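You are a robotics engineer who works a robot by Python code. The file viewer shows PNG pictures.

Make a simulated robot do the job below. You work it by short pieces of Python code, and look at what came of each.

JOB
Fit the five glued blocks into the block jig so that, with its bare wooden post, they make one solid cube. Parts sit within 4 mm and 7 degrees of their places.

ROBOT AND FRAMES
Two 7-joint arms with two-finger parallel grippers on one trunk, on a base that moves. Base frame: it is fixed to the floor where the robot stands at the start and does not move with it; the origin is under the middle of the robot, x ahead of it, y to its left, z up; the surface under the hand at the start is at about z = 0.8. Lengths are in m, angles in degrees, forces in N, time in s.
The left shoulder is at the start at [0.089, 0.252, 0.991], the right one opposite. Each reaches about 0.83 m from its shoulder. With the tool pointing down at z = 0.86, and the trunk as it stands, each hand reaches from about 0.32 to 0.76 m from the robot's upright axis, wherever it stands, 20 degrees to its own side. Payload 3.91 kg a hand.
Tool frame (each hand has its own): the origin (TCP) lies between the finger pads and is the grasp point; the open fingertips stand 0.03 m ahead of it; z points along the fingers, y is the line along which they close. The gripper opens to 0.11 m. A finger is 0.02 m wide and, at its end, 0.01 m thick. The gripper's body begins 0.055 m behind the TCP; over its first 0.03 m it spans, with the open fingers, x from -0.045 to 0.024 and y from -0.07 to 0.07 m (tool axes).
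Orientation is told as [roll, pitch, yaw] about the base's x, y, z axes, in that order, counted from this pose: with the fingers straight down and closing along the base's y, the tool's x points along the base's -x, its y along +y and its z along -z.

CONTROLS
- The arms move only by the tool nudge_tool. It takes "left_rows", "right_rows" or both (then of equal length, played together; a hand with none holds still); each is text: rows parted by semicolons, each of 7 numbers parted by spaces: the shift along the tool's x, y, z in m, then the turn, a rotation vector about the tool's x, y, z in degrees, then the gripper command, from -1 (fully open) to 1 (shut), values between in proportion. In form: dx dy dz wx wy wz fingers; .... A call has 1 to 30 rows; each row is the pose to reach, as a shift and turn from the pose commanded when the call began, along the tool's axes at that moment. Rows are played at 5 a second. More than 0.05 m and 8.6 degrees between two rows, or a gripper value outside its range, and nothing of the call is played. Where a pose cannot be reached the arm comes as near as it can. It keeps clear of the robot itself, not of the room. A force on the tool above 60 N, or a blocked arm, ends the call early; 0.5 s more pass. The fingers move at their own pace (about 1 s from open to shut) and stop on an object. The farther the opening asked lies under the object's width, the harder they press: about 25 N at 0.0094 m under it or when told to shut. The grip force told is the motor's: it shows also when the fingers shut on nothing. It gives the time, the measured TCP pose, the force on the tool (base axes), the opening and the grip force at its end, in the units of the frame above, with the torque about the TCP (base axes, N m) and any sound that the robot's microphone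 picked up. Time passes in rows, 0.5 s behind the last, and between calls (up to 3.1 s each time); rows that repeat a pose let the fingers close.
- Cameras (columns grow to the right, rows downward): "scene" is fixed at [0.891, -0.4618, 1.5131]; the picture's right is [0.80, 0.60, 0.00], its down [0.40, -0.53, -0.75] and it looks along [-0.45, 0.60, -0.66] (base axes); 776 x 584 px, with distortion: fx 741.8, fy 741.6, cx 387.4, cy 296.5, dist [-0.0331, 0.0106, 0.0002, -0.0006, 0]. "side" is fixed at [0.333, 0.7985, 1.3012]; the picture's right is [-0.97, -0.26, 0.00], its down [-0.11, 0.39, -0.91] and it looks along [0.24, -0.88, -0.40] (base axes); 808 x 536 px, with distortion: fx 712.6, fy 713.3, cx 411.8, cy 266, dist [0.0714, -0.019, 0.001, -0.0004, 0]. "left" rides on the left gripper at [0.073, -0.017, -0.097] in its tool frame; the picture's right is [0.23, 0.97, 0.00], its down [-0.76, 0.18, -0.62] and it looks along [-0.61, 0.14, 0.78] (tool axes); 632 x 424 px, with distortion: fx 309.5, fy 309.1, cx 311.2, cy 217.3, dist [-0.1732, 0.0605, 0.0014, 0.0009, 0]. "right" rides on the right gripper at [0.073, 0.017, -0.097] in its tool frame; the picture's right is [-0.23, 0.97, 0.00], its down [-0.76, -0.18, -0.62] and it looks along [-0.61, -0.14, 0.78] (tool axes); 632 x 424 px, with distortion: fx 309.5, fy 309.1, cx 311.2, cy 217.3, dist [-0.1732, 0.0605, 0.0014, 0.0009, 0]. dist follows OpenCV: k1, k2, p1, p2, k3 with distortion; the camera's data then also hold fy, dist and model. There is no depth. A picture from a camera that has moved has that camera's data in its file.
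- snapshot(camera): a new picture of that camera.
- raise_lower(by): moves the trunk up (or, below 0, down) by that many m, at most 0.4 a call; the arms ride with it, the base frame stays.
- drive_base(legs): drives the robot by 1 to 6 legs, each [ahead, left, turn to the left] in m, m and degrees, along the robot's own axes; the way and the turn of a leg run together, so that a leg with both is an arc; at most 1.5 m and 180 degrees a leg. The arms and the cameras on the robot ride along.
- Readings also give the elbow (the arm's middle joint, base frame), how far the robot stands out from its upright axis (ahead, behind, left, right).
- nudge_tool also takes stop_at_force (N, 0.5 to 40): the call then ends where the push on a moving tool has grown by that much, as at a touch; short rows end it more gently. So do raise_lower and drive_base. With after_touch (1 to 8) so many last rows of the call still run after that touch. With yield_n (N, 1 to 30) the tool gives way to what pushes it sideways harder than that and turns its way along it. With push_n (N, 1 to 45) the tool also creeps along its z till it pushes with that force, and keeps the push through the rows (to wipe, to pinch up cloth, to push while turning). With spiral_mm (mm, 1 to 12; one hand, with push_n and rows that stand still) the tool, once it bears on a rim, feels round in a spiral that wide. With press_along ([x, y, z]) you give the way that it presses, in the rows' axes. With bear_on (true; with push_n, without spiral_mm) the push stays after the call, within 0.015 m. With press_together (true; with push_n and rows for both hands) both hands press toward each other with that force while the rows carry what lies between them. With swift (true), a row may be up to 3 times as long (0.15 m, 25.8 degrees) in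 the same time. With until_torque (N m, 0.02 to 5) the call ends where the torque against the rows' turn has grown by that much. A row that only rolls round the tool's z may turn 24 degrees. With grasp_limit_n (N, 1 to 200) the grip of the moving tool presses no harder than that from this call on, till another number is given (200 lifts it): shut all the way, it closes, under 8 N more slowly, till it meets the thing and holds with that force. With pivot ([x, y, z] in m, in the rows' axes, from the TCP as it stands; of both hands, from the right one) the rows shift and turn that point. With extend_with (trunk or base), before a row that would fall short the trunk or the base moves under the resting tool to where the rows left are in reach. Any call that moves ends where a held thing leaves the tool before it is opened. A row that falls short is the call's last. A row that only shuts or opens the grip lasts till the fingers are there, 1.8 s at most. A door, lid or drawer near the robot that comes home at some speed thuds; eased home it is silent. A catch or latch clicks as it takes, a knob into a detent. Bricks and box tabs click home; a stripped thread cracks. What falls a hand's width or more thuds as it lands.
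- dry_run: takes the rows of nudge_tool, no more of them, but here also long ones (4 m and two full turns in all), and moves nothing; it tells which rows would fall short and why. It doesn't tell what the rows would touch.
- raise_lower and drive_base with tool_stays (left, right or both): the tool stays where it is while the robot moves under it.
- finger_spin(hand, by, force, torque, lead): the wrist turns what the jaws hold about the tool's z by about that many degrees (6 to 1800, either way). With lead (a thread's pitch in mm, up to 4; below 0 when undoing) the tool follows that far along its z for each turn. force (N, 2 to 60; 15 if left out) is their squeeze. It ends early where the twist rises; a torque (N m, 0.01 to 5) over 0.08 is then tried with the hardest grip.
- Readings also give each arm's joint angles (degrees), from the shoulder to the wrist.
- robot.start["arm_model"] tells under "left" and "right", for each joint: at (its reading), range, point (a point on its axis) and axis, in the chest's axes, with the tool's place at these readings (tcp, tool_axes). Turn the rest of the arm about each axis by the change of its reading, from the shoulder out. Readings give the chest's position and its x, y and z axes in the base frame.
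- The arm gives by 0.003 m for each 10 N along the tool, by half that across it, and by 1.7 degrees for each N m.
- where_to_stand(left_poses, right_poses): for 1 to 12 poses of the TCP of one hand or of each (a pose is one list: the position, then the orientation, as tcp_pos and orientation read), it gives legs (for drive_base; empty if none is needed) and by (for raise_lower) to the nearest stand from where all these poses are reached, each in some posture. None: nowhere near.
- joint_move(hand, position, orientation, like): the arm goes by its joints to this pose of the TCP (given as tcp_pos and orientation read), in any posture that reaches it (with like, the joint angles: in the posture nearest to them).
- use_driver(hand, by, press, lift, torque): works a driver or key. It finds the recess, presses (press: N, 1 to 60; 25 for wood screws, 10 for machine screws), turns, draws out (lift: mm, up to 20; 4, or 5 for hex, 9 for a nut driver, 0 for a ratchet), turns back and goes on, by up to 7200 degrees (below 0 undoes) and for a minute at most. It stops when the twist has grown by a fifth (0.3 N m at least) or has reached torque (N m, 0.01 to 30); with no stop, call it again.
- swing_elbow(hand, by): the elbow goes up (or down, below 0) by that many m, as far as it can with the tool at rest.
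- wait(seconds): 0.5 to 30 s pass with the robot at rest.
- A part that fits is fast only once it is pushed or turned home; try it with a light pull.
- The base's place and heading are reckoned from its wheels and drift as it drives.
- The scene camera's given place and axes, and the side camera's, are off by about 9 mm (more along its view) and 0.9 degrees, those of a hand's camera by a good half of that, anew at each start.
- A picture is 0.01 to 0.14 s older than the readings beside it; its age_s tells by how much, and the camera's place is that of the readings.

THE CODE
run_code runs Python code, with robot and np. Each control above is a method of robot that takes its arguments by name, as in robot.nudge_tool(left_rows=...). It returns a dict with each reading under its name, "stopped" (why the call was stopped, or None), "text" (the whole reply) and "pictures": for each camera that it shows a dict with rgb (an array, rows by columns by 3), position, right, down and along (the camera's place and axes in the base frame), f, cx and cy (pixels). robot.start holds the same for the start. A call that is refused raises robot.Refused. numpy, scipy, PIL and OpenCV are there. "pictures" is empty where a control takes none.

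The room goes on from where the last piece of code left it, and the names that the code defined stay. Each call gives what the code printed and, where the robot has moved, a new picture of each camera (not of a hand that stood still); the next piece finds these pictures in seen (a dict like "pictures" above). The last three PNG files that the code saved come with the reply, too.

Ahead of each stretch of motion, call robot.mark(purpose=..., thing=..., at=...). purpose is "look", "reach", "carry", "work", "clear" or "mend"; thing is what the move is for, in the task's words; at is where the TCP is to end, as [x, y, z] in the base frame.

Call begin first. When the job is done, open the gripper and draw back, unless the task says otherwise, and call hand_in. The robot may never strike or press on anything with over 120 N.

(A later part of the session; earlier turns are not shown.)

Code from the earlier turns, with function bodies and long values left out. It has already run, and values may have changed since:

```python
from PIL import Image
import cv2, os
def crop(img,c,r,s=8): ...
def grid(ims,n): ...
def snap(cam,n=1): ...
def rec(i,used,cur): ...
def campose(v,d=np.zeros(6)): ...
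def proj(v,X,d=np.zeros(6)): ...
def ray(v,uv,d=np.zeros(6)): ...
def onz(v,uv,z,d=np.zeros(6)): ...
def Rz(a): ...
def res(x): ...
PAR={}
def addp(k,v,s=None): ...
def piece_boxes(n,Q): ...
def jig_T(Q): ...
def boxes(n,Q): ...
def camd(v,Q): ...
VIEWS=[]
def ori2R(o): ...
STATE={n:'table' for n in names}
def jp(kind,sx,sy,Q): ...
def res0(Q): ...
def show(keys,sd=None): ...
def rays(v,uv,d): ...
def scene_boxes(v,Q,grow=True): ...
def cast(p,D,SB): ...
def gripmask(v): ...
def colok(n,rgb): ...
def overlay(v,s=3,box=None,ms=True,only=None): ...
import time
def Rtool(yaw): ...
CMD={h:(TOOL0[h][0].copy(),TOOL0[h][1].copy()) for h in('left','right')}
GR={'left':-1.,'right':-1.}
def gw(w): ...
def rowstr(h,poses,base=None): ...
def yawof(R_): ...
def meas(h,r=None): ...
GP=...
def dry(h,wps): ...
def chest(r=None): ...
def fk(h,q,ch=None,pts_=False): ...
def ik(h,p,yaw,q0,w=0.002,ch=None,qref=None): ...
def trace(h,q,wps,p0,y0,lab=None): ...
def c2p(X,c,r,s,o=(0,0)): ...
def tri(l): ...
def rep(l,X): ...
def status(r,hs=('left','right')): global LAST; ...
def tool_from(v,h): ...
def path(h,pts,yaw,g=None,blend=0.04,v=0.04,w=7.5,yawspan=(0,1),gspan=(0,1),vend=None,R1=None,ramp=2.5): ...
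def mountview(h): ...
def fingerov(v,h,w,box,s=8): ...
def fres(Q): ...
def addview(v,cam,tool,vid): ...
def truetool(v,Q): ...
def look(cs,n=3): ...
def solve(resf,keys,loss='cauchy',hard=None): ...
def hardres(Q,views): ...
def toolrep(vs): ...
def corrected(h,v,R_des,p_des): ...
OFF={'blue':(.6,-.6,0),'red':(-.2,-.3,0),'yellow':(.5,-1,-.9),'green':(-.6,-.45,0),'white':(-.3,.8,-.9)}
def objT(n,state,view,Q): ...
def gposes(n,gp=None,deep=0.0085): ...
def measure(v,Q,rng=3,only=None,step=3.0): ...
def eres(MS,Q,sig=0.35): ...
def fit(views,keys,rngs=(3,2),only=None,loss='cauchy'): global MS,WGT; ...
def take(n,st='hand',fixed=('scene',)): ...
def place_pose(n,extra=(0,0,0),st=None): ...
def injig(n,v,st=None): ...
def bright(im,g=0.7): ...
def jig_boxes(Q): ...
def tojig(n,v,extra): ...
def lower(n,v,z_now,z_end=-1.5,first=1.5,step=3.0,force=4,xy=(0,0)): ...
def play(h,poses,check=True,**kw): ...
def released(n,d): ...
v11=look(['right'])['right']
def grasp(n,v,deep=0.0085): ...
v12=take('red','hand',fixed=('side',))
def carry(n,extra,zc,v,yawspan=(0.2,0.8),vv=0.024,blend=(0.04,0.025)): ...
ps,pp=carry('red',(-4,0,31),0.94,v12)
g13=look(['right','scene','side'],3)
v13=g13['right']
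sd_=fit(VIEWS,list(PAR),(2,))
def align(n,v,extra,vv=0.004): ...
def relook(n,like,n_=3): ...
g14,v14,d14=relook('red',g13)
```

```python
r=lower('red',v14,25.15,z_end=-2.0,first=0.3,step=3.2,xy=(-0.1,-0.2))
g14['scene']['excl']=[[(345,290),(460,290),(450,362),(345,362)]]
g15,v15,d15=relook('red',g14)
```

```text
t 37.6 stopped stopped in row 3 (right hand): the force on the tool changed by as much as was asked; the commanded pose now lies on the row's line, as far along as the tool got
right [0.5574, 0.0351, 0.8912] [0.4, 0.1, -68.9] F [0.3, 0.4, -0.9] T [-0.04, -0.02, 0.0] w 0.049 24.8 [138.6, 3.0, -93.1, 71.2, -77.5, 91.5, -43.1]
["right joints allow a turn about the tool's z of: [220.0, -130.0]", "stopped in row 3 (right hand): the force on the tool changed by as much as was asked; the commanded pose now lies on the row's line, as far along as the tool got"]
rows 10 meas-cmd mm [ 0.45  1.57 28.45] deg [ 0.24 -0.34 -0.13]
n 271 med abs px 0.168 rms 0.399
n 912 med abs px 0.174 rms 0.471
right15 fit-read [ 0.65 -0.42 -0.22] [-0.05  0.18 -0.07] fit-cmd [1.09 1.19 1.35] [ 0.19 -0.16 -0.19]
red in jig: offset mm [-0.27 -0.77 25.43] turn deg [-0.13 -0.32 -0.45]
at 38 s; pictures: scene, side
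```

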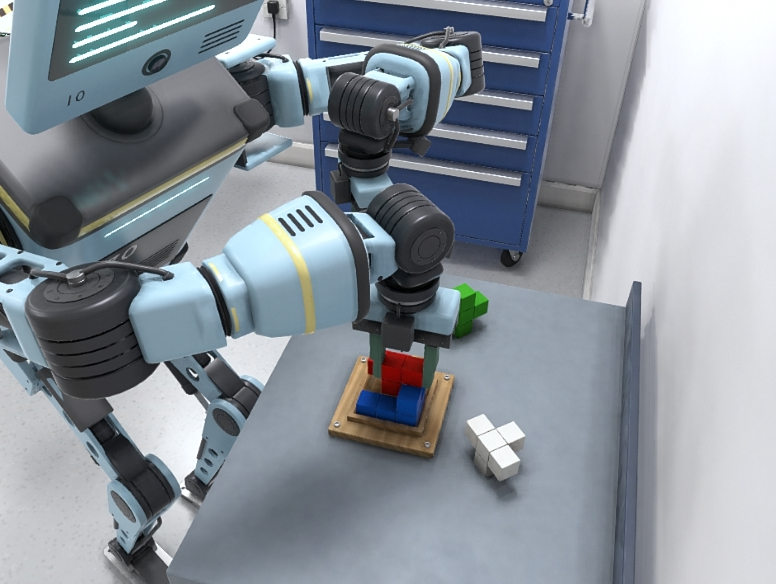

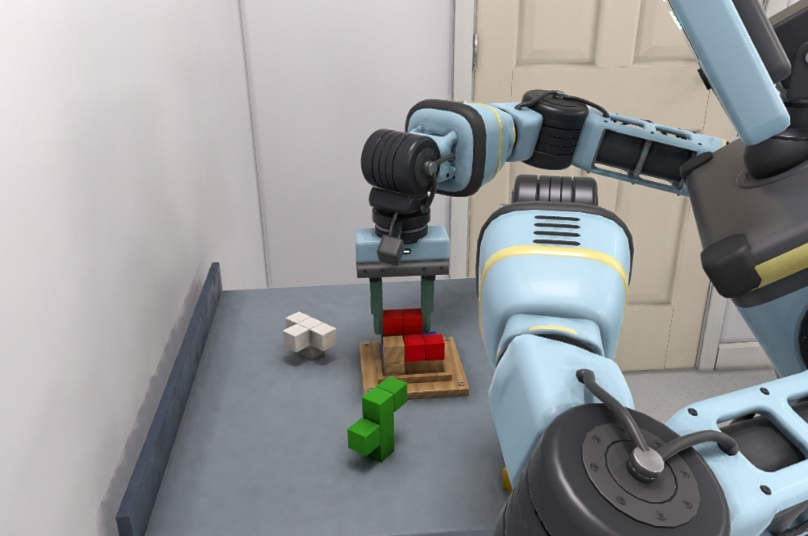

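```python
gg=look(['right','scene','side'],8)
for c in gg:
    for k in('skip','excl'):
        if k in g15[c]: gg[c][k]=g15[c][k]
vg=gg['right']; PAR['v_'+vg['id']]=PAR['v_'+v15['id']].copy()
for c in g15: VIEWS[:]=[v for v in VIEWS if v is not g15[c]]
g15,v15=gg,vg
sd_=fit(VIEWS,list(PAR),(2,)); show(['dim','jig','jd','post','cam_right','blue_jig','red_hand'],sd_); injig('red',v14); injig('red',v15)
def zoom(v,box,s): x0,y0,x1,y1=box; return cv2.resize(np.ascontiguousarray(v['rgb'][y0:y1,x0:x1]),None,fx=s,fy=s,interpolation=cv2.INTER_CUBIC)
Image.fromarray(bright(np.hstack([zoom(v15,(235,60,395,240),6),overlay(v15,6,(235,60,395,240),ms=False)]),.7)).save('a.png')
Image.fromarray(bright(np.vstack([np.hstack([zoom(g15['scene'],(350,345,440,430),10),overlay(g15['scene'],10,(350,345,440,430),ms=False)]),np.hstack([zoom(g15['side'],(365,300,455,385),10),overlay(g15['side'],10,(365,300,455,385),ms=False)])]),.7)).save('b.png')
```

```text
n 10666 med abs px 0.164 rms 0.435
dim [24.97, 0.88] +-[0.03, 0.02]
jig [546.24, 32.53, 21.65] +-[0.19, 0.2, 0.05]
jd [64.78, 10.83, 38.12, 45.59, 8.87, 56.0, 2.0] +-[0.06, 0.07, 0.07, 0.09, 0.12, 10.0, 10.0]
post [1.38, 0.15, 0.07, -0.16] +-[0.14, 0.02, 0.04, 0.07]
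cam_right [-3.43, -0.52, -5.42, -0.34, -0.01, 0.0] +-[0.18, 0.43, 0.6, 0.06, 0.05, 0.05]
blue_jig [-0.31, -0.76, 0.99, -0.04, -0.03, 0.02] +-[0.13, 0.19, 0.14, 0.19, 0.15, 0.22]
red_hand [1.2, -12.26, 55.23, -0.26, -0.13, 0.14] +-[0.24, 0.14, 0.7, 0.11, 0.11, 0.09]
red in jig: offset mm [-0.49 -1.14 26.1 ] turn deg [-0.1  -0.43  0.07]
red in jig: offset mm [-0.28 -0.75 25.49] turn deg [-0.16 -0.38 -0.43]
at 38 s; pictures: a.png, b.png
```

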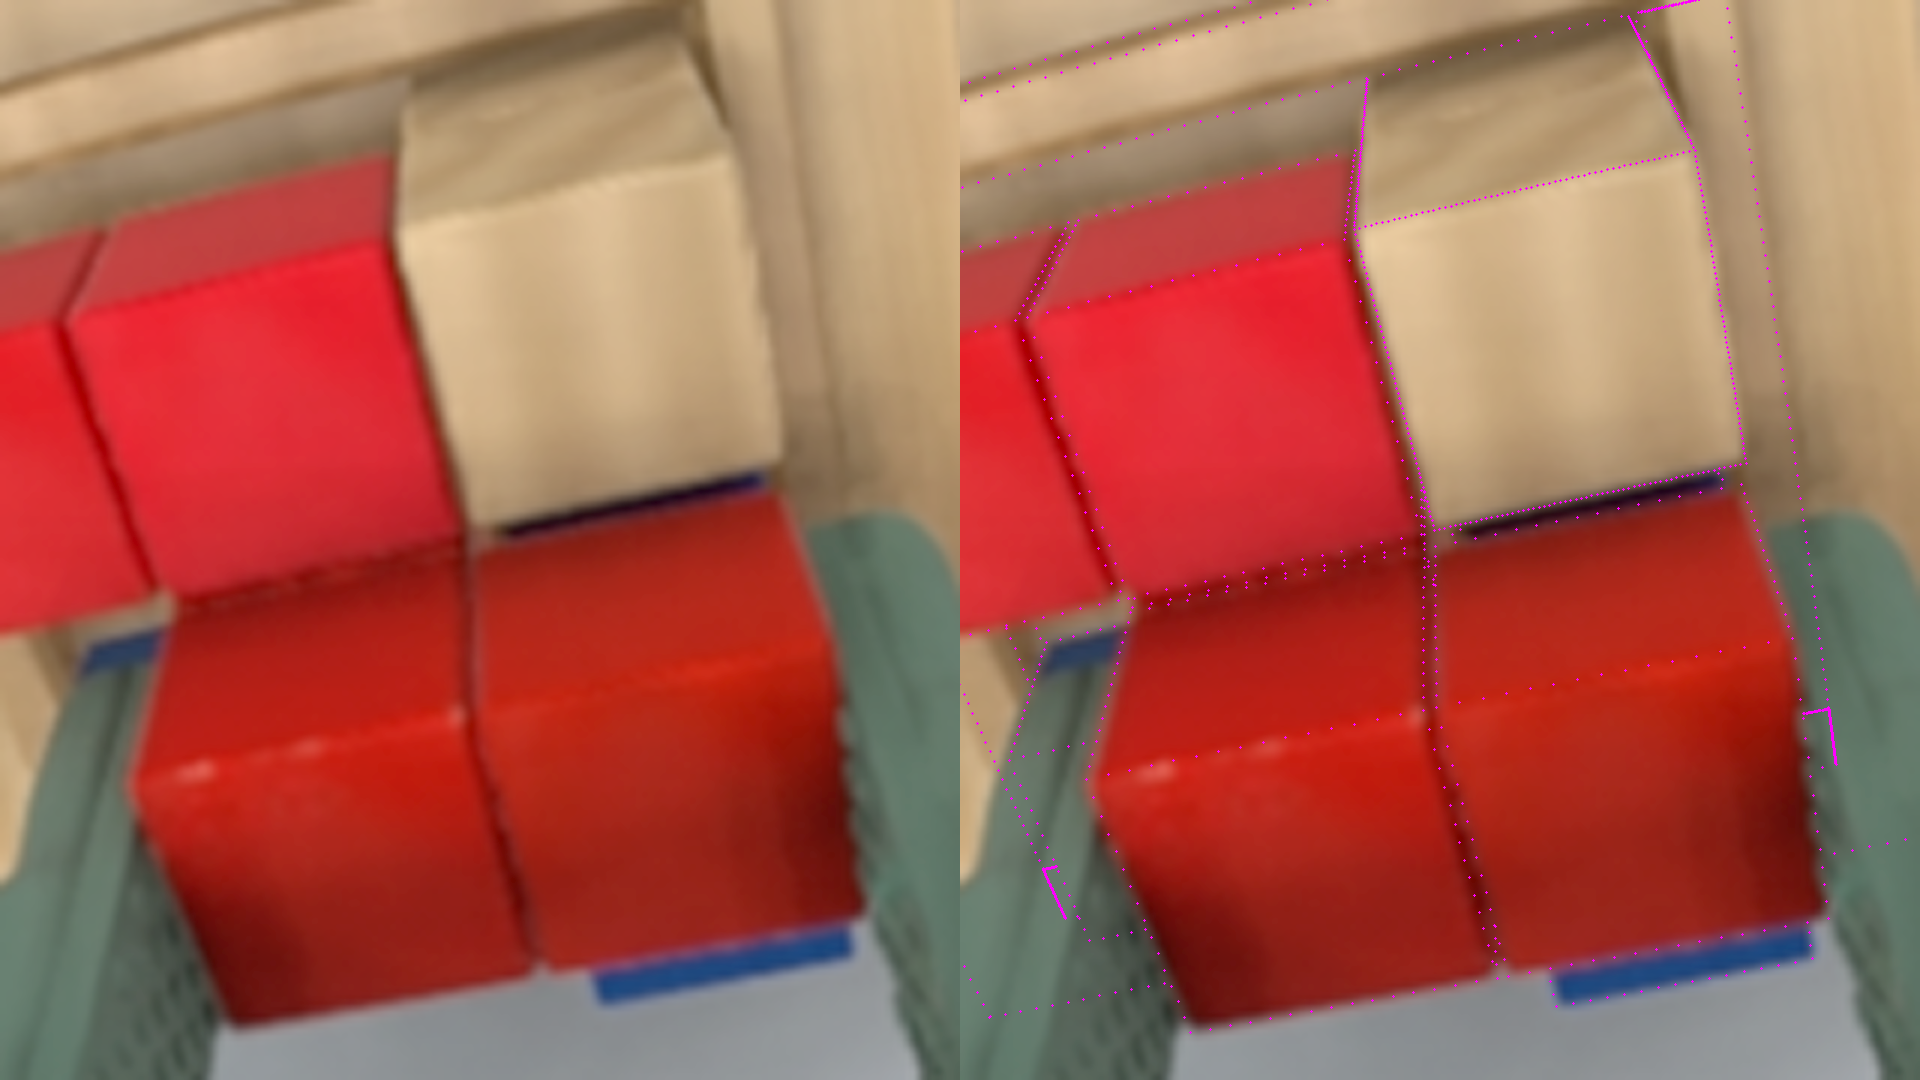

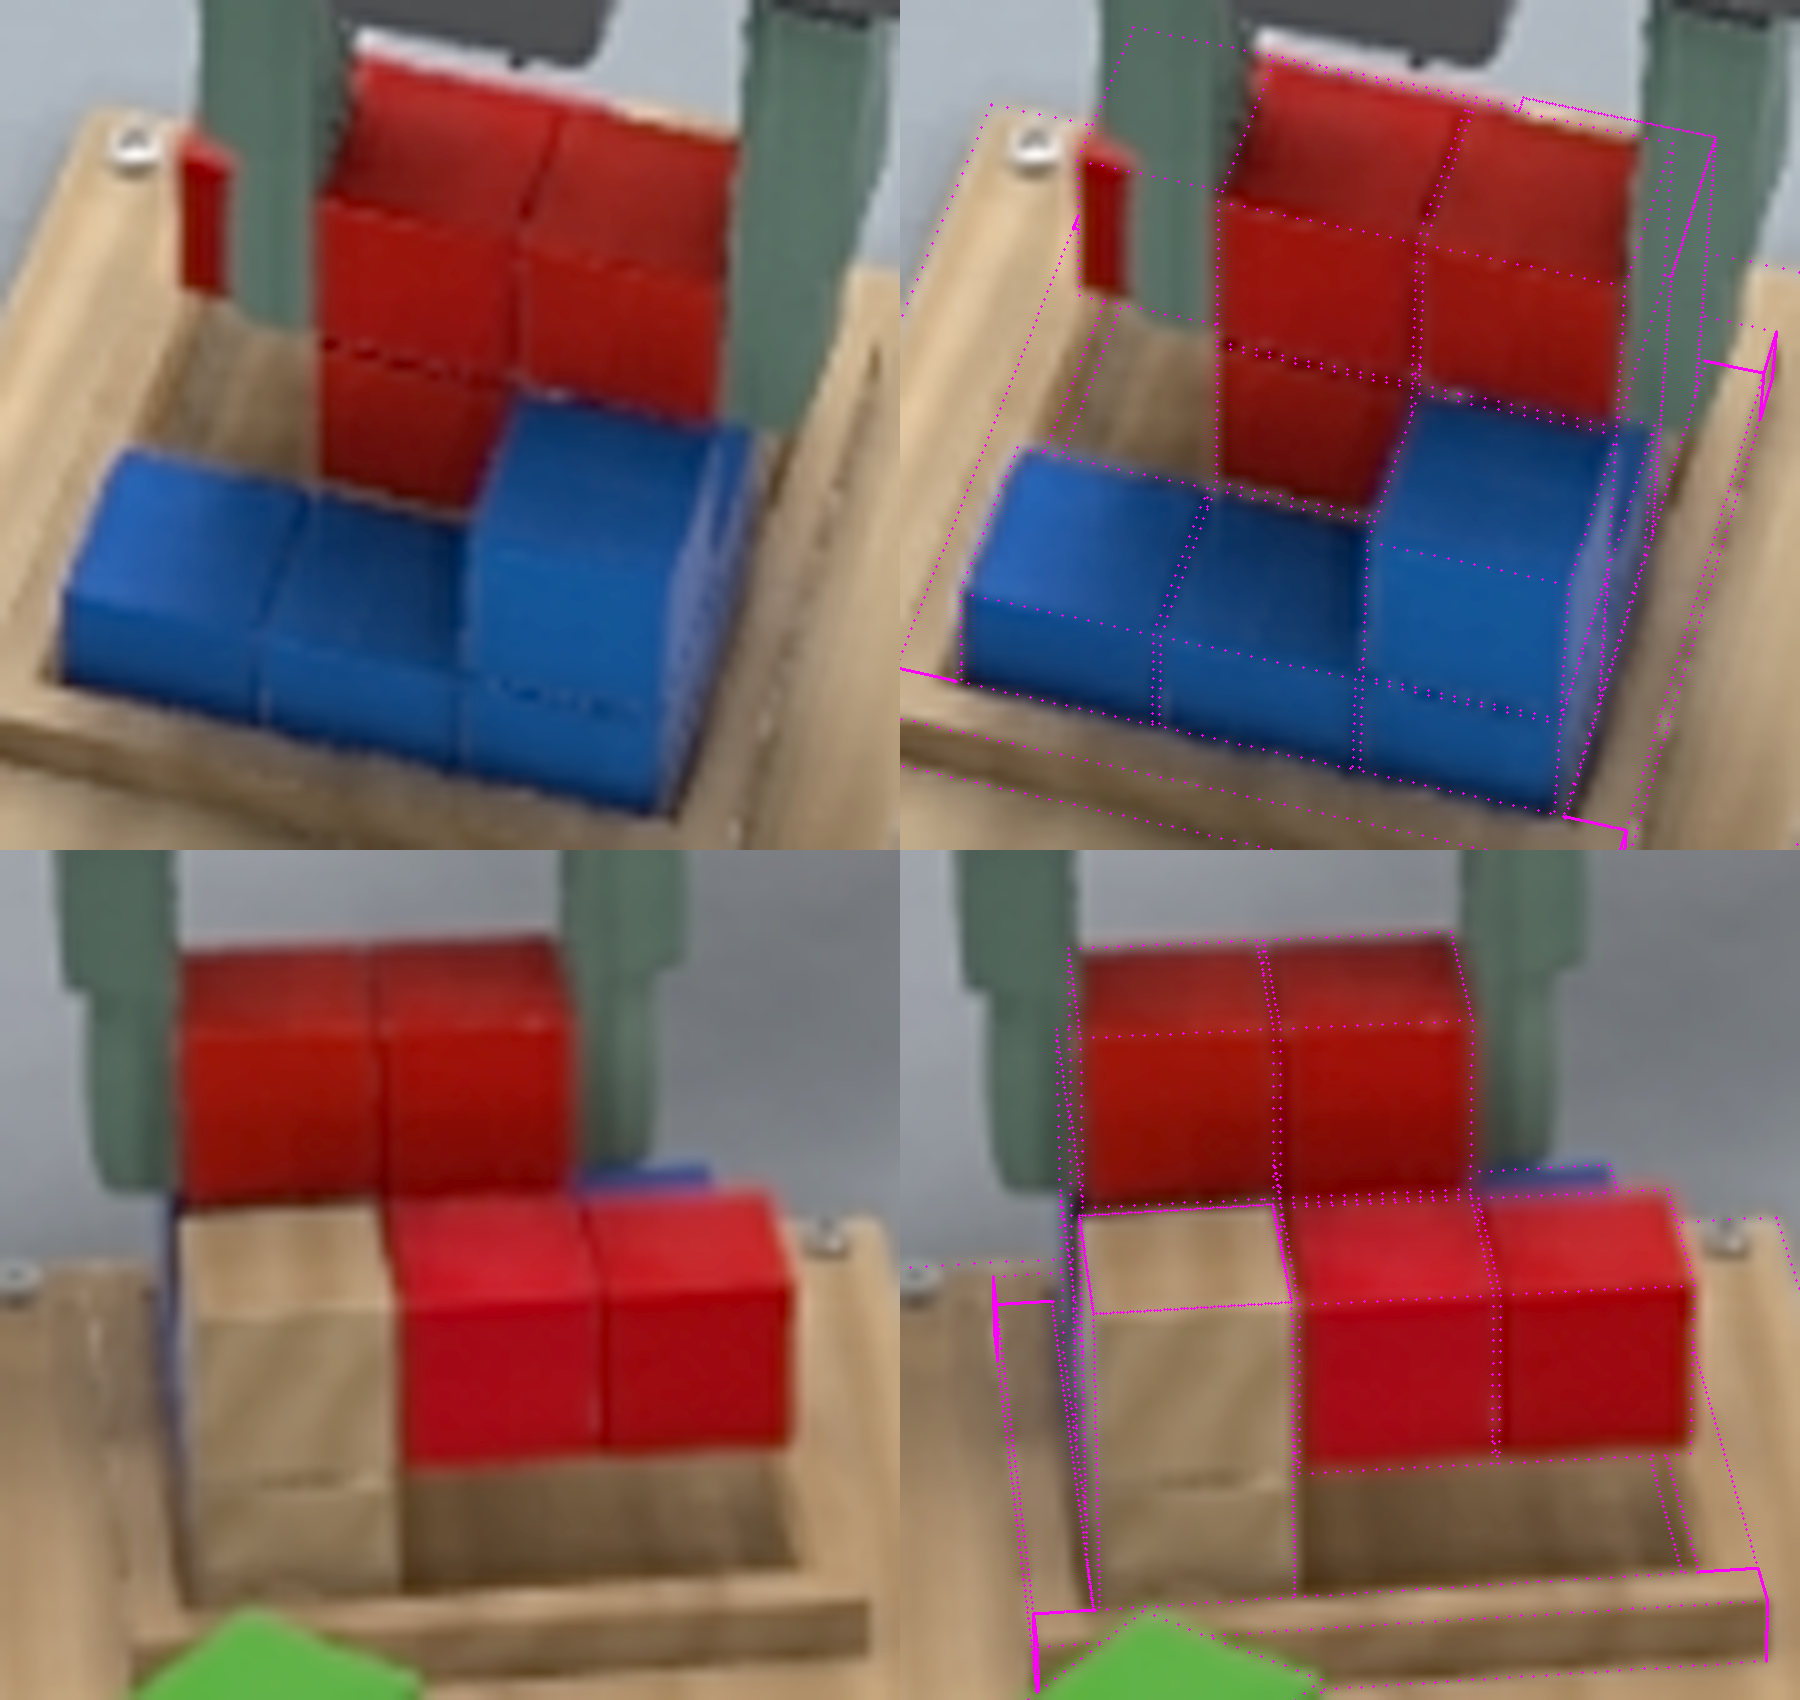

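```python
def jigrows(h,steps,g=None):
    R0,p0=CMD[h]; Rj,_=jig_T(PAR)
    return [(Rz(np.radians(s[3] if len(s)>3 else 0))@R0,p0+Rj@np.array(s[:3])/1000,GR[h] if g is None else g) for s in steps]
robot.mark(purpose='mend',thing='red block',at=place_pose('red')[1].round(4).tolist())
st=[(-.45,.5,.6,.2),(-.45,.5,.3,.2),(-.45,.5,-1.5,.2),(-.45,.5,-4.5,.2),(-.4,.45,-8,.2),(-.3,.4,-12,.2),(-.2,.35,-15.5,.2),(-.2,.3,-19,.2),(-.2,.3,-22,.2),(-.2,.3,-24.5,.2),(-.2,.3,-26.5,.2)]
r=play('right',jigrows('right',st),stop_at_force=4)
g16,v16,d16=relook('red',g15)
```

```text
t 40.7 stopped stopped in row 11 (right hand): the force on the tool changed by as much as was asked; the commanded pose now lies on the row's line, as far along as the tool got
right [0.5564, 0.0354, 0.8662] [0.2, 0.1, -68.5] F [0.9, 1.2, -0.5] T [0.0, 0.04, -0.02] w 0.049 25.2 [136.4, 3.2, -94.2, 72.3, -79.1, 89.6, -42.9]
["right joints allow a turn about the tool's z of: [220.0, -130.0]", "stopped in row 11 (right hand): the force on the tool changed by as much as was asked; the commanded pose now lies on the row's line, as far along as the tool got"]
rows 11 meas-cmd mm [-0.26  1.7   3.07] deg [ 0.17 -0.15  0.08]
n 360 med abs px 0.244 rms 0.431
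n 993 med abs px 0.206 rms 0.473
right17 fit-read [1.04 0.25 0.58] [0.01 0.03 0.1 ] fit-cmd [0.78 1.95 0.58] [ 0.17 -0.11  0.17]
red in jig: offset mm [-0.54  0.1   1.2 ] turn deg [-0.15 -0.3   0.09]
at 41 s; pictures: scene, right, side
```

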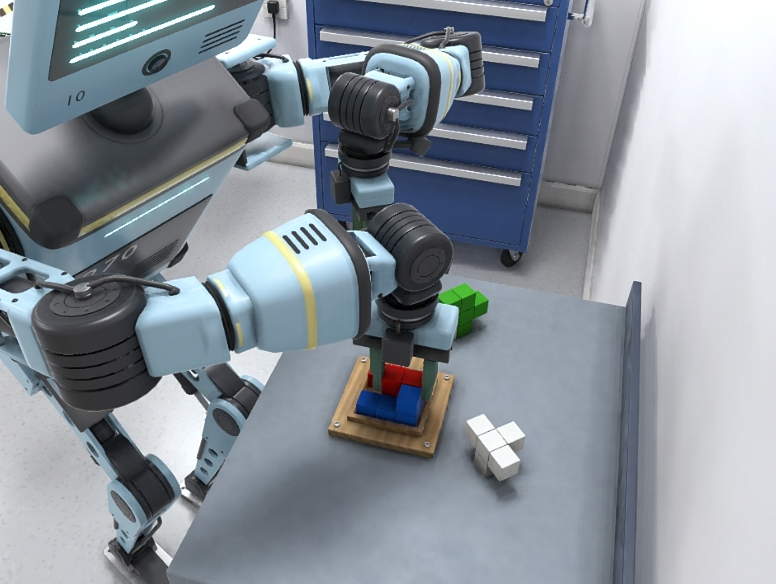

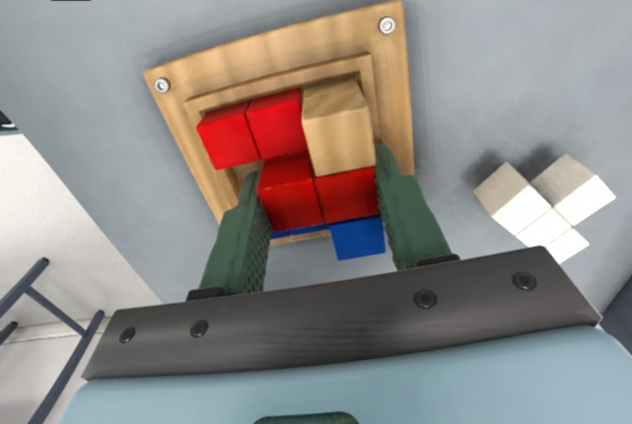

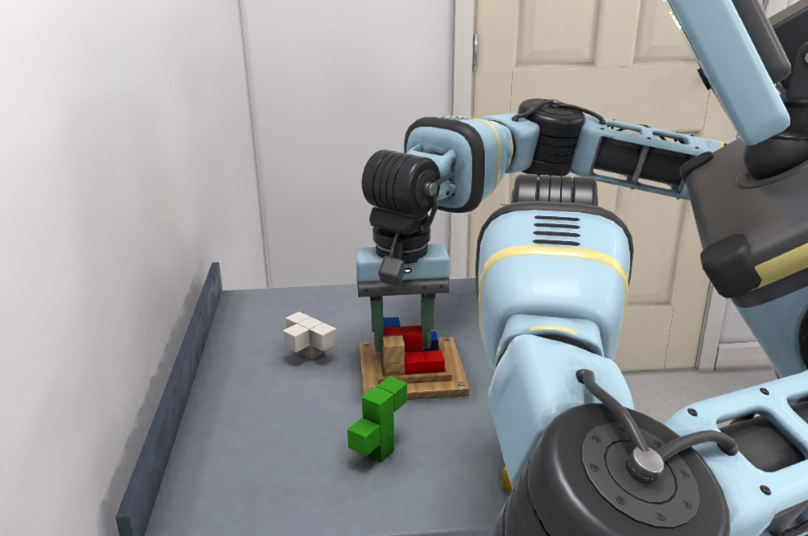

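```python
def release_rows(h,shift,wopen,pts,yaw,**kw):
    R0,p0=CMD[h]; Rj,_=jig_T(PAR); p1=p0+Rj@np.array(shift)/1000
    save=CMD[h],GR[h]; CMD[h]=(R0,p1); GR[h]=gw(wopen)
    pts=[[p1[0],p1[1],pts[0]]]+pts[1:]
    ps=([(R0,p1,1.0)] if np.any(shift) else [])+[(R0,p1,gw(wopen))]+path(h,pts,yaw,**kw)
    CMD[h],GR[h]=save; return ps
park=[0.46,-0.24,1.0]
ps=release_rows('right',(0.75,0,0),0.068,[0.96,park],-45,blend=0.045,yawspan=(0.25,1.0),v=0.04,ramp=3.5)
print(np.array([[*p_,yawof(R_)] for R_,p_,_ in ps]).round(3).tolist())
robot.mark(purpose='clear',thing='red block',at=park)
r=play('right',ps)
released('red',(0,0,1.0))
```

```text
[[0.557, 0.034, 0.866, -68.575], [0.557, 0.034, 0.866, -68.575], [0.557, 0.034, 0.872, -68.575], [0.557, 0.034, 0.889, -68.575], [0.557, 0.034, 0.917, -68.575], [0.553, 0.022, 0.952, -68.575], [0.541, -0.011, 0.967, -66.446], [0.528, -0.048, 0.972, -63.237], [0.515, -0.084, 0.977, -59.5], [0.502, -0.121, 0.983, -55.548], [0.489, -0.158, 0.988, -51.694], [0.477, -0.193, 0.993, -48.363], [0.467, -0.219, 0.997, -46.307], [0.462, -0.235, 0.999, -45.295], [0.46, -0.24, 1.0, -45.0]]
t 44.3 stopped None
right [0.4586, -0.2376, 1.0] [0.3, 0.0, -45.1] F [0.8, -0.3, 0.1] T [-0.01, -0.01, -0.02] w 0.0681 0.0 [146.9, 49.8, -80.7, 109.6, -67.9, 108.3, -70.3]
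["right joints allow a turn about the tool's z of: [250.0, -100.0]"]
rows 15 meas-cmd mm [-1.4  2.4  0. ] deg [ 0.21 -0.21 -0.1 ]
at 44 s; pictures: scene, right, side
```

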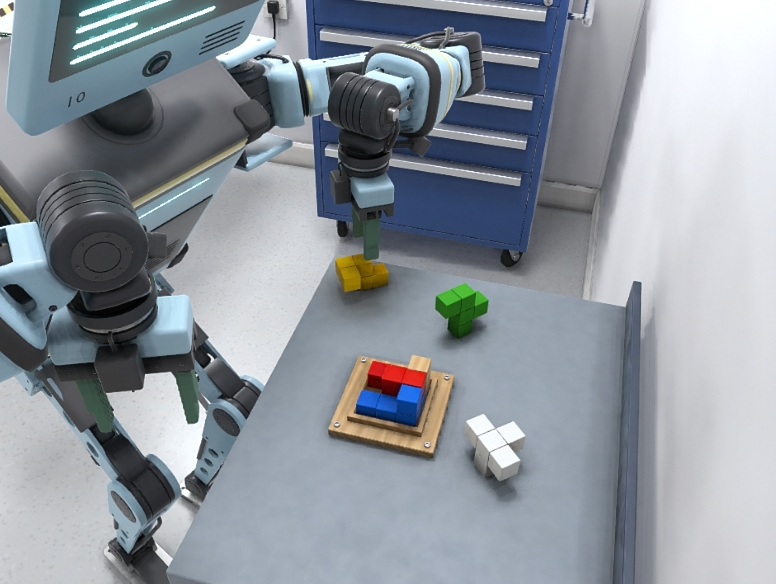

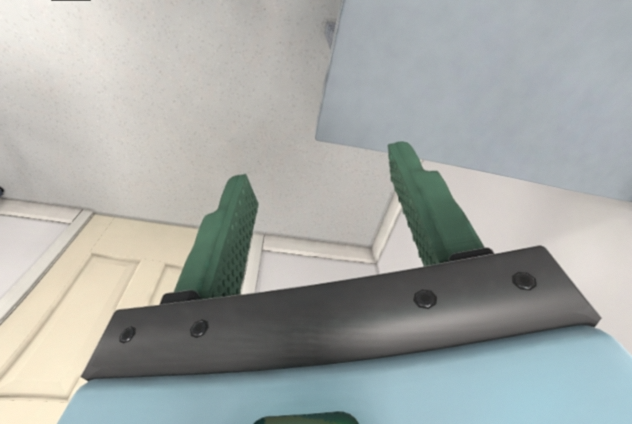

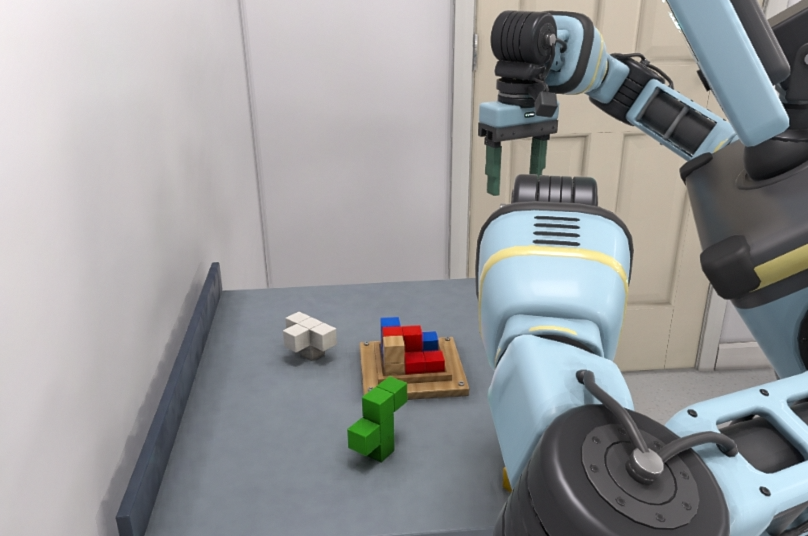

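```python
def restate(n,st):
    old=PAR[n+'_'+STATE[n]].copy(); STATE[n]=st; addp(n+'_'+st,old,[0.0007,0.0007,0.0003,0.003,0.003,0.01])
restate('blue','jig2')
g17=look(['left','scene','side'],4); g17['side']['skip']=['yellow']; g17['scene']['skip']=['yellow']; v17=g17['left']
fit([v17],['v_'+v17['id']],(7,3))
sd=fit(list(g17.values()),['blue_jig2','red_jig','v_'+v17['id']],(3,2)); show(['blue_jig2','red_jig'],sd); toolrep([v17])
for m in MS:
    if m[0] is v17: print(m[1],len(m[3]),np.median(abs(eres([m],PAR,1))).round(2))
a,b=gposes('yellow'); e_=truetool(v17,PAR)[1]-a[0]; print(e_)
Image.fromarray(bright(overlay(v17,3,(200,0,632,380)),.8)).save('a.png')
if np.linalg.norm(e_[:2])<0.006: r=grasp('yellow',v17,0.009)
```

```text
n 434 med abs px 0.282 rms 0.544
n 1064 med abs px 0.176 rms 0.432
blue_jig2 [-0.27, -0.6, 1.0, -0.04, -0.04, -0.07] +-[0.21, 0.32, 0.16, 0.17, 0.15, 0.37]
red_jig [-0.91, 0.18, 0.96, -0.1, 0.12, 0.23] +-[0.17, 0.39, 0.21, 0.2, 0.2, 0.36]
left18 fit-read [-0.13  0.68  0.05] [-0.08 -0.08  0.04] fit-cmd [1.13 1.4  2.41] [ 0.06 -0.06 -0.17]
yellow 132 0.3
green 44 0.1
blue 16 0.06
red 84 0.3
jig 159 0.21
[0.00179248 0.00184192 0.04420231]
correction [ -1.8  -1.8 -43.7] 0.08
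t 46.7 stopped None
left [0.3693, 0.1993, 0.8569] [-0.1, 0.1, -125.6] F [-0.3, 0.2, -0.5] T [0.0, 0.01, 0.01] w 0.0242 25.5 [127.2, 52.7, -79.1, 137.3, 99.1, -97.5, -40.4]
["left joints allow a turn about the tool's z of: [130.0, -210.0]"]
rows 9 meas-cmd mm [1.85 2.66 1.76] deg [ 0.14  0.02 -0.29]
at 47 s; pictures: scene, left, side, a.png
```

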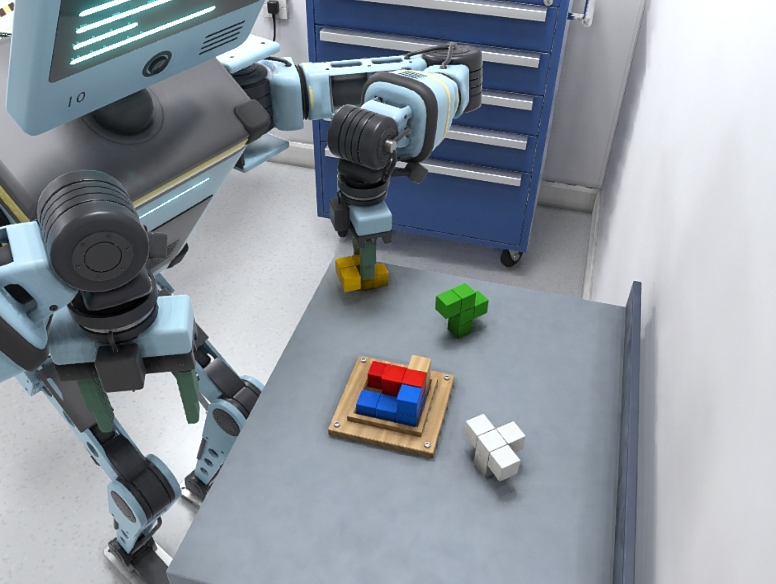

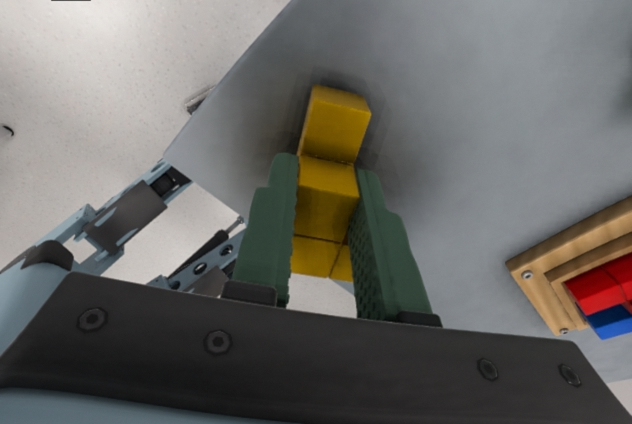

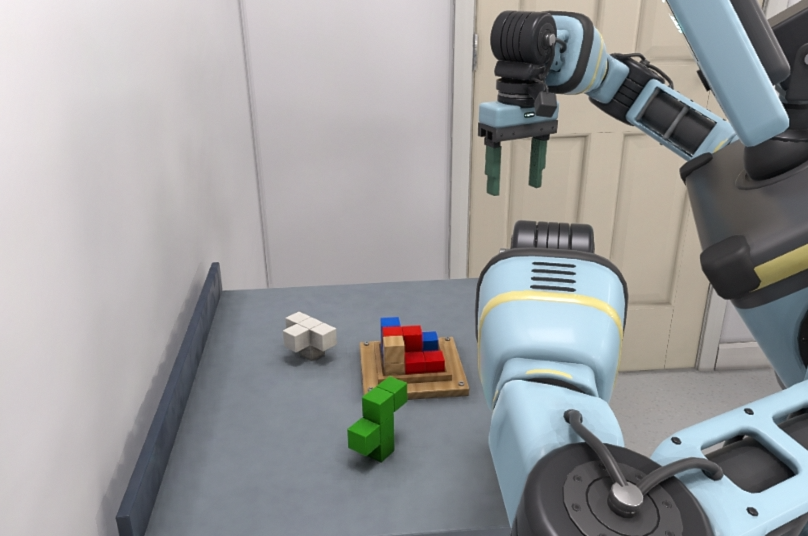

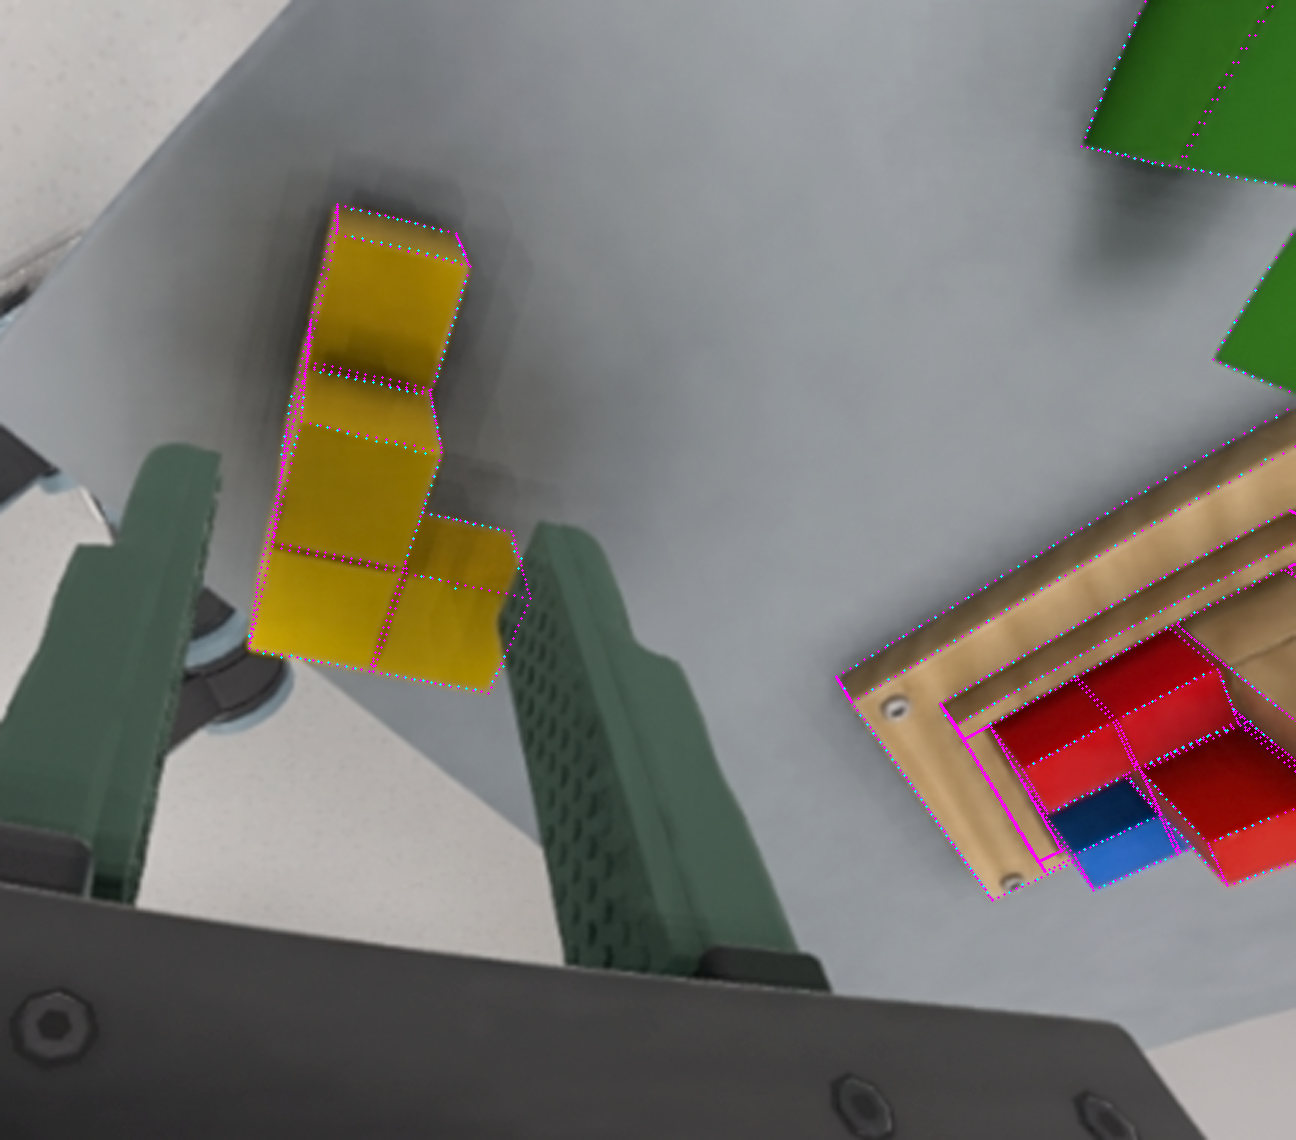

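```python
v18=take('yellow','hand',fixed=('scene',))
Image.fromarray(bright(np.hstack([overlay(v18,4,(230,60,430,290)),overlay(v18['grp']['scene'],10,(322,220,414,312),only=['yellow'])]),.7)).save('a.png')
OFF['yellow']=(.3,-1.0,0.3)
ps,pp=carry('yellow',(-4,-4,6),0.94,v18,yawspan=(0.13,0.88),vv=0.024,blend=(0.04,0.025))
print(np.array([[*p_,yawof(R_)] for R_,p_,_ in ps]).round(3).tolist(),len(ps))
if len(ps)<=30 and abs(PAR['yellow_hand'][1])<0.002:
    robot.mark(purpose='carry',thing='yellow block',at=pp.round(4).tolist())
    r=play('left',ps)
```

```text
n 287 med abs px 0.227 rms 0.521
yellow_hand [-3.58, 0.05, 58.24, 0.2, -0.22, 0.08] +-[0.17, 0.19, 0.17, 0.25, 0.2, 0.24]
left19 fit-read [-0.47 -0.38  0.46] [-0.1  -0.15 -0.02] fit-cmd [1.39 2.28 2.22] [ 0.04 -0.13 -0.31]
moved by grasp [ 0.08  0.42 -0.37] [ 0.34 -0.1  -0.06]
[[0.367, 0.197, 0.858, -125.307], [0.367, 0.197, 0.867, -125.307], [0.367, 0.197, 0.882, -125.307], [0.367, 0.197, 0.902, -125.307], [0.37, 0.193, 0.922, -118.346], [0.378, 0.185, 0.934, -111.006], [0.388, 0.175, 0.939, -103.667], [0.397, 0.165, 0.94, -96.328], [0.406, 0.155, 0.94, -88.988], [0.415, 0.146, 0.94, -81.649], [0.423, 0.137, 0.94, -74.31], [0.431, 0.128, 0.94, -66.971], [0.439, 0.12, 0.94, -59.631], [0.447, 0.111, 0.94, -52.292], [0.455, 0.103, 0.94, -44.953], [0.462, 0.094, 0.94, -37.613], [0.471, 0.086, 0.94, -30.274], [0.479, 0.077, 0.94, -22.935], [0.487, 0.068, 0.94, -15.595], [0.496, 0.058, 0.94, -8.256], [0.505, 0.048, 0.94, -0.917], [0.515, 0.037, 0.94, 6.423], [0.527, 0.025, 0.94, 13.762], [0.54, 0.011, 0.938, 21.101], [0.549, 0.001, 0.924, 21.881], [0.55, 0.0, 0.909, 21.881], [0.55, 0.0, 0.901, 21.881], [0.55, 0.0, 0.898, 21.881]] 28
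t 52.6 stopped None
left [0.552, 0.0011, 0.8987] [0.0, 0.0, 21.6] F [0.7, 0.8, -0.7] T [0.02, 0.0, 0.01] w 0.0242 25.4 [141.6, 9.3, -95.5, 78.3, 105.6, -90.4, 89.9]
["left joints allow a turn about the tool's z of: [260.0, -100.0]"]
rows 28 meas-cmd mm [2.29 0.79 1.09] deg [-0.   -0.   -0.28]
at 53 s; pictures: scene, left, side, a.png
```

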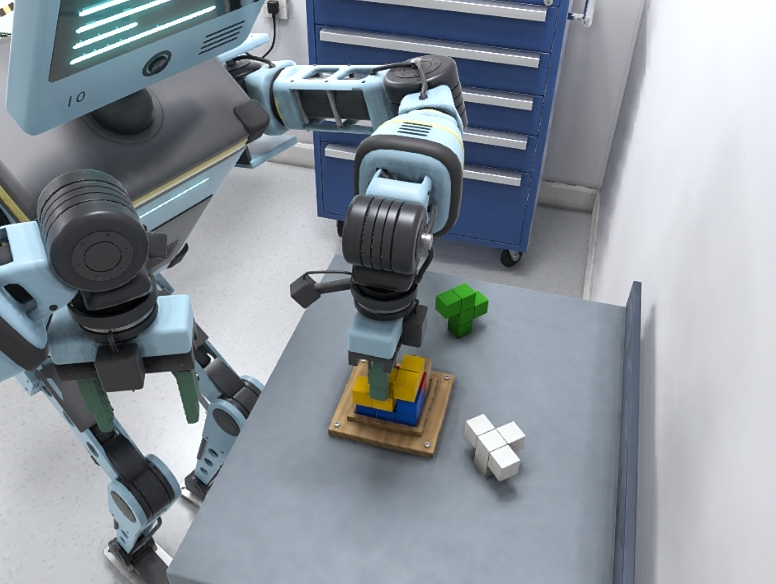

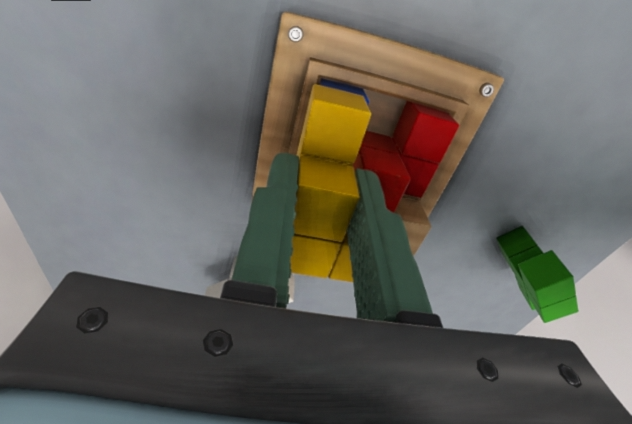

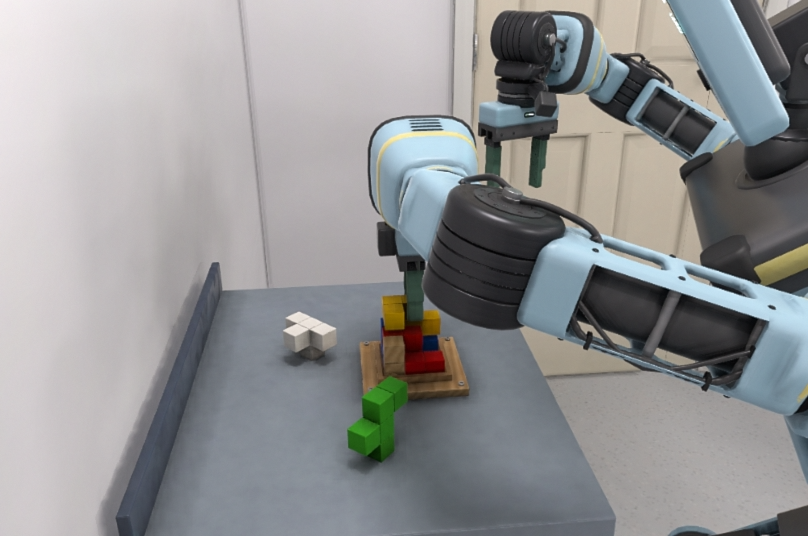

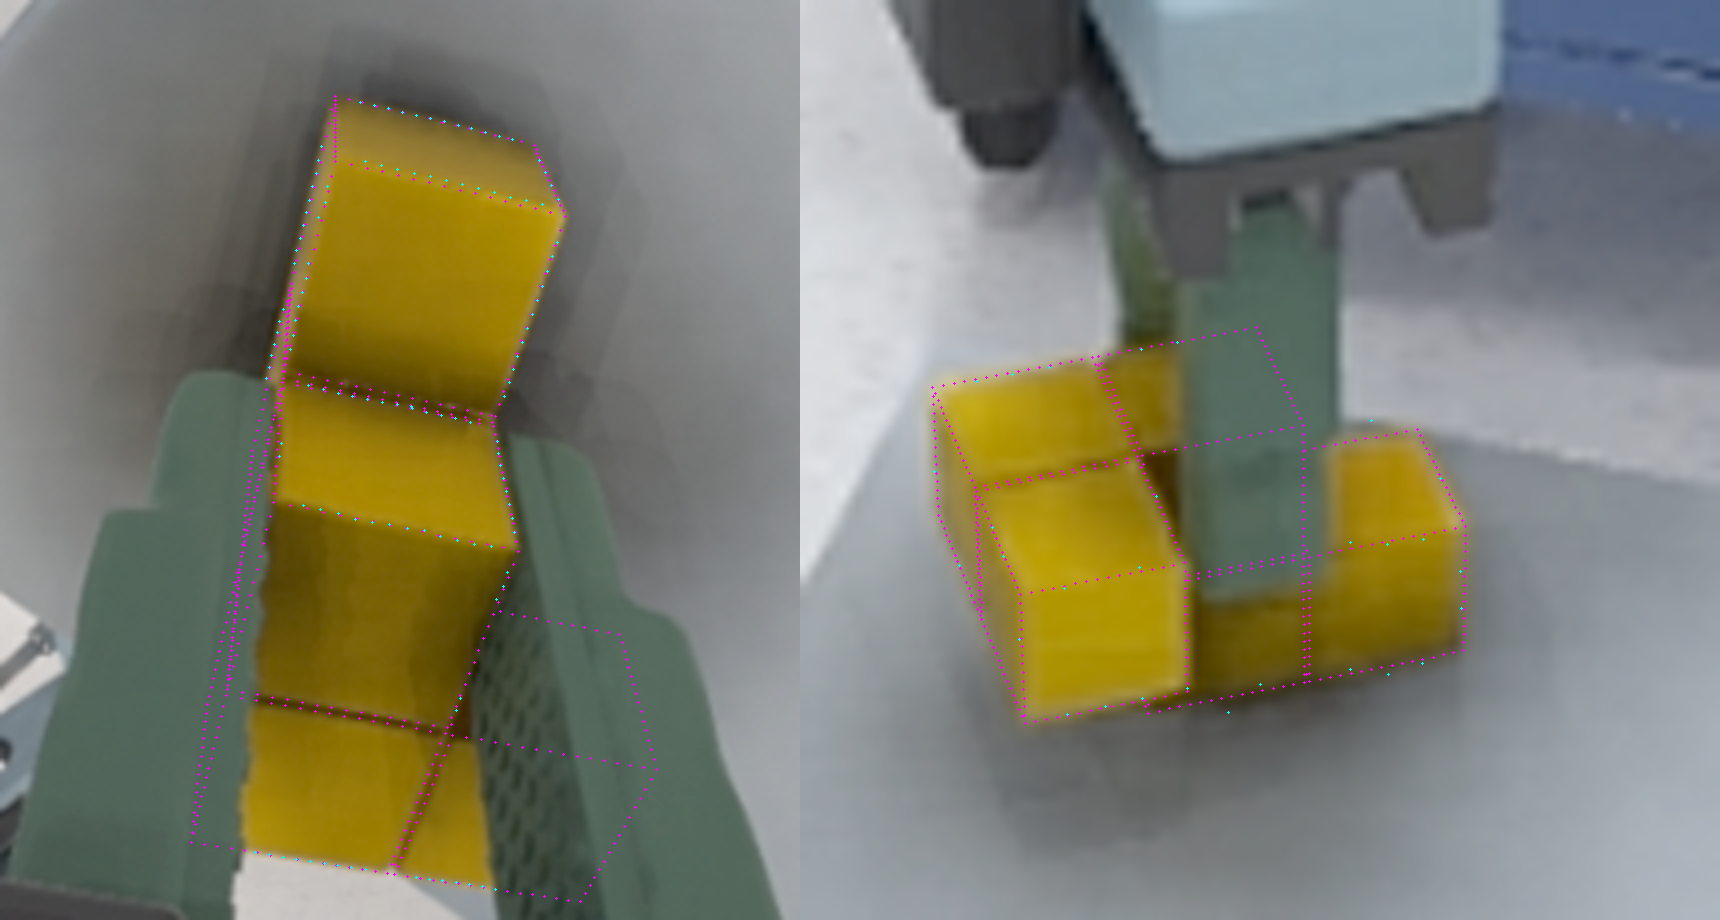

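```python
g19=look(['left','scene','side'],4); v19=g19['left']
g19['scene']['excl']=[[(345,290),(430,290),(428,345),(400,352),(395,366),(348,366)]]
g19['side']['excl']=[[(395,250),(520,250),(520,332),(470,326),(440,311),(424,297),(424,272),(395,272)]]
v19['skip']=['white']
fit([v19],['v_'+v19['id']],(7,3),only=['jig','green','red']); injig('yellow',v19)
t0=time.time()
sd_=fit(VIEWS,list(PAR),(2,)); show(['dim','jig','jd','post','cam_left','blue_jig2','red_jig','yellow_hand','green','white'],sd_); toolrep([v17,v18,v19]); injig('yellow',v19); print(time.time()-t0)
Image.fromarray(bright(np.hstack([zoom(v19,(270,40,480,290),4),overlay(v19,4,(270,40,480,290))]),.7)).save('a.png')
Image.fromarray(bright(np.hstack([overlay(g19['scene'],9,(340,345,445,440)),overlay(g19['side'],9,(360,290,465,385))]),.7)).save('b.png')
```

```text
n 268 med abs px 0.198 rms 0.693
yellow in jig: offset mm [-2.6  -5.25  5.43] turn deg [-0.13  0.23  0.13]
n 13999 med abs px 0.17 rms 0.443
dim [24.97, 0.87] +-[0.02, 0.02]
jig [546.26, 32.54, 21.64] +-[0.16, 0.17, 0.04]
jd [64.8, 10.8, 38.18, 45.56, 8.81, 56.0, 2.0] +-[0.05, 0.06, 0.07, 0.06, 0.08, 10.0, 10.0]
post [1.34, 0.15, 0.08, -0.25] +-[0.11, 0.02, 0.04, 0.06]
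cam_left [-4.19, -4.06, 7.6, -0.2, -0.31, -0.32] +-[0.14, 0.4, 0.54, 0.04, 0.04, 0.04]
blue_jig2 [-0.26, -0.63, 1.0, -0.05, -0.04, -0.07] +-[0.2, 0.31, 0.16, 0.16, 0.15, 0.36]
red_jig [-0.98, 0.12, 1.1, -0.15, 0.2, -0.0] +-[0.12, 0.11, 0.12, 0.15, 0.17, 0.19]
yellow_hand [-3.31, -0.27, 57.94, 0.5, -0.26, 0.01] +-[0.19, 0.13, 0.66, 0.13, 0.13, 0.16]
green [536.61, 200.52, 70.7] +-[0.16, 0.16, 0.09]
white [687.81, 27.36, 64.18] +-[0.21, 0.19, 0.05]
left18 fit-read [-0.06  0.71 -0.02] [-0.06 -0.08  0.03] fit-cmd [1.2  1.43 2.34] [ 0.08 -0.05 -0.18]
left19 fit-read [-0.43 -0.47  0.32] [-0.09 -0.15 -0.01] fit-cmd [1.43 2.2  2.08] [ 0.05 -0.13 -0.3 ]
left20 fit-read [-0.36  0.97  0.27] [0.03 0.03 0.09] fit-cmd [1.93 1.76 1.36] [ 0.03  0.03 -0.19]
yellow in jig: offset mm [-2.95 -5.57  5.83] turn deg [-0.46  0.27  0.07]
114.47606372833252
at 53 s; pictures: a.png, b.png
```

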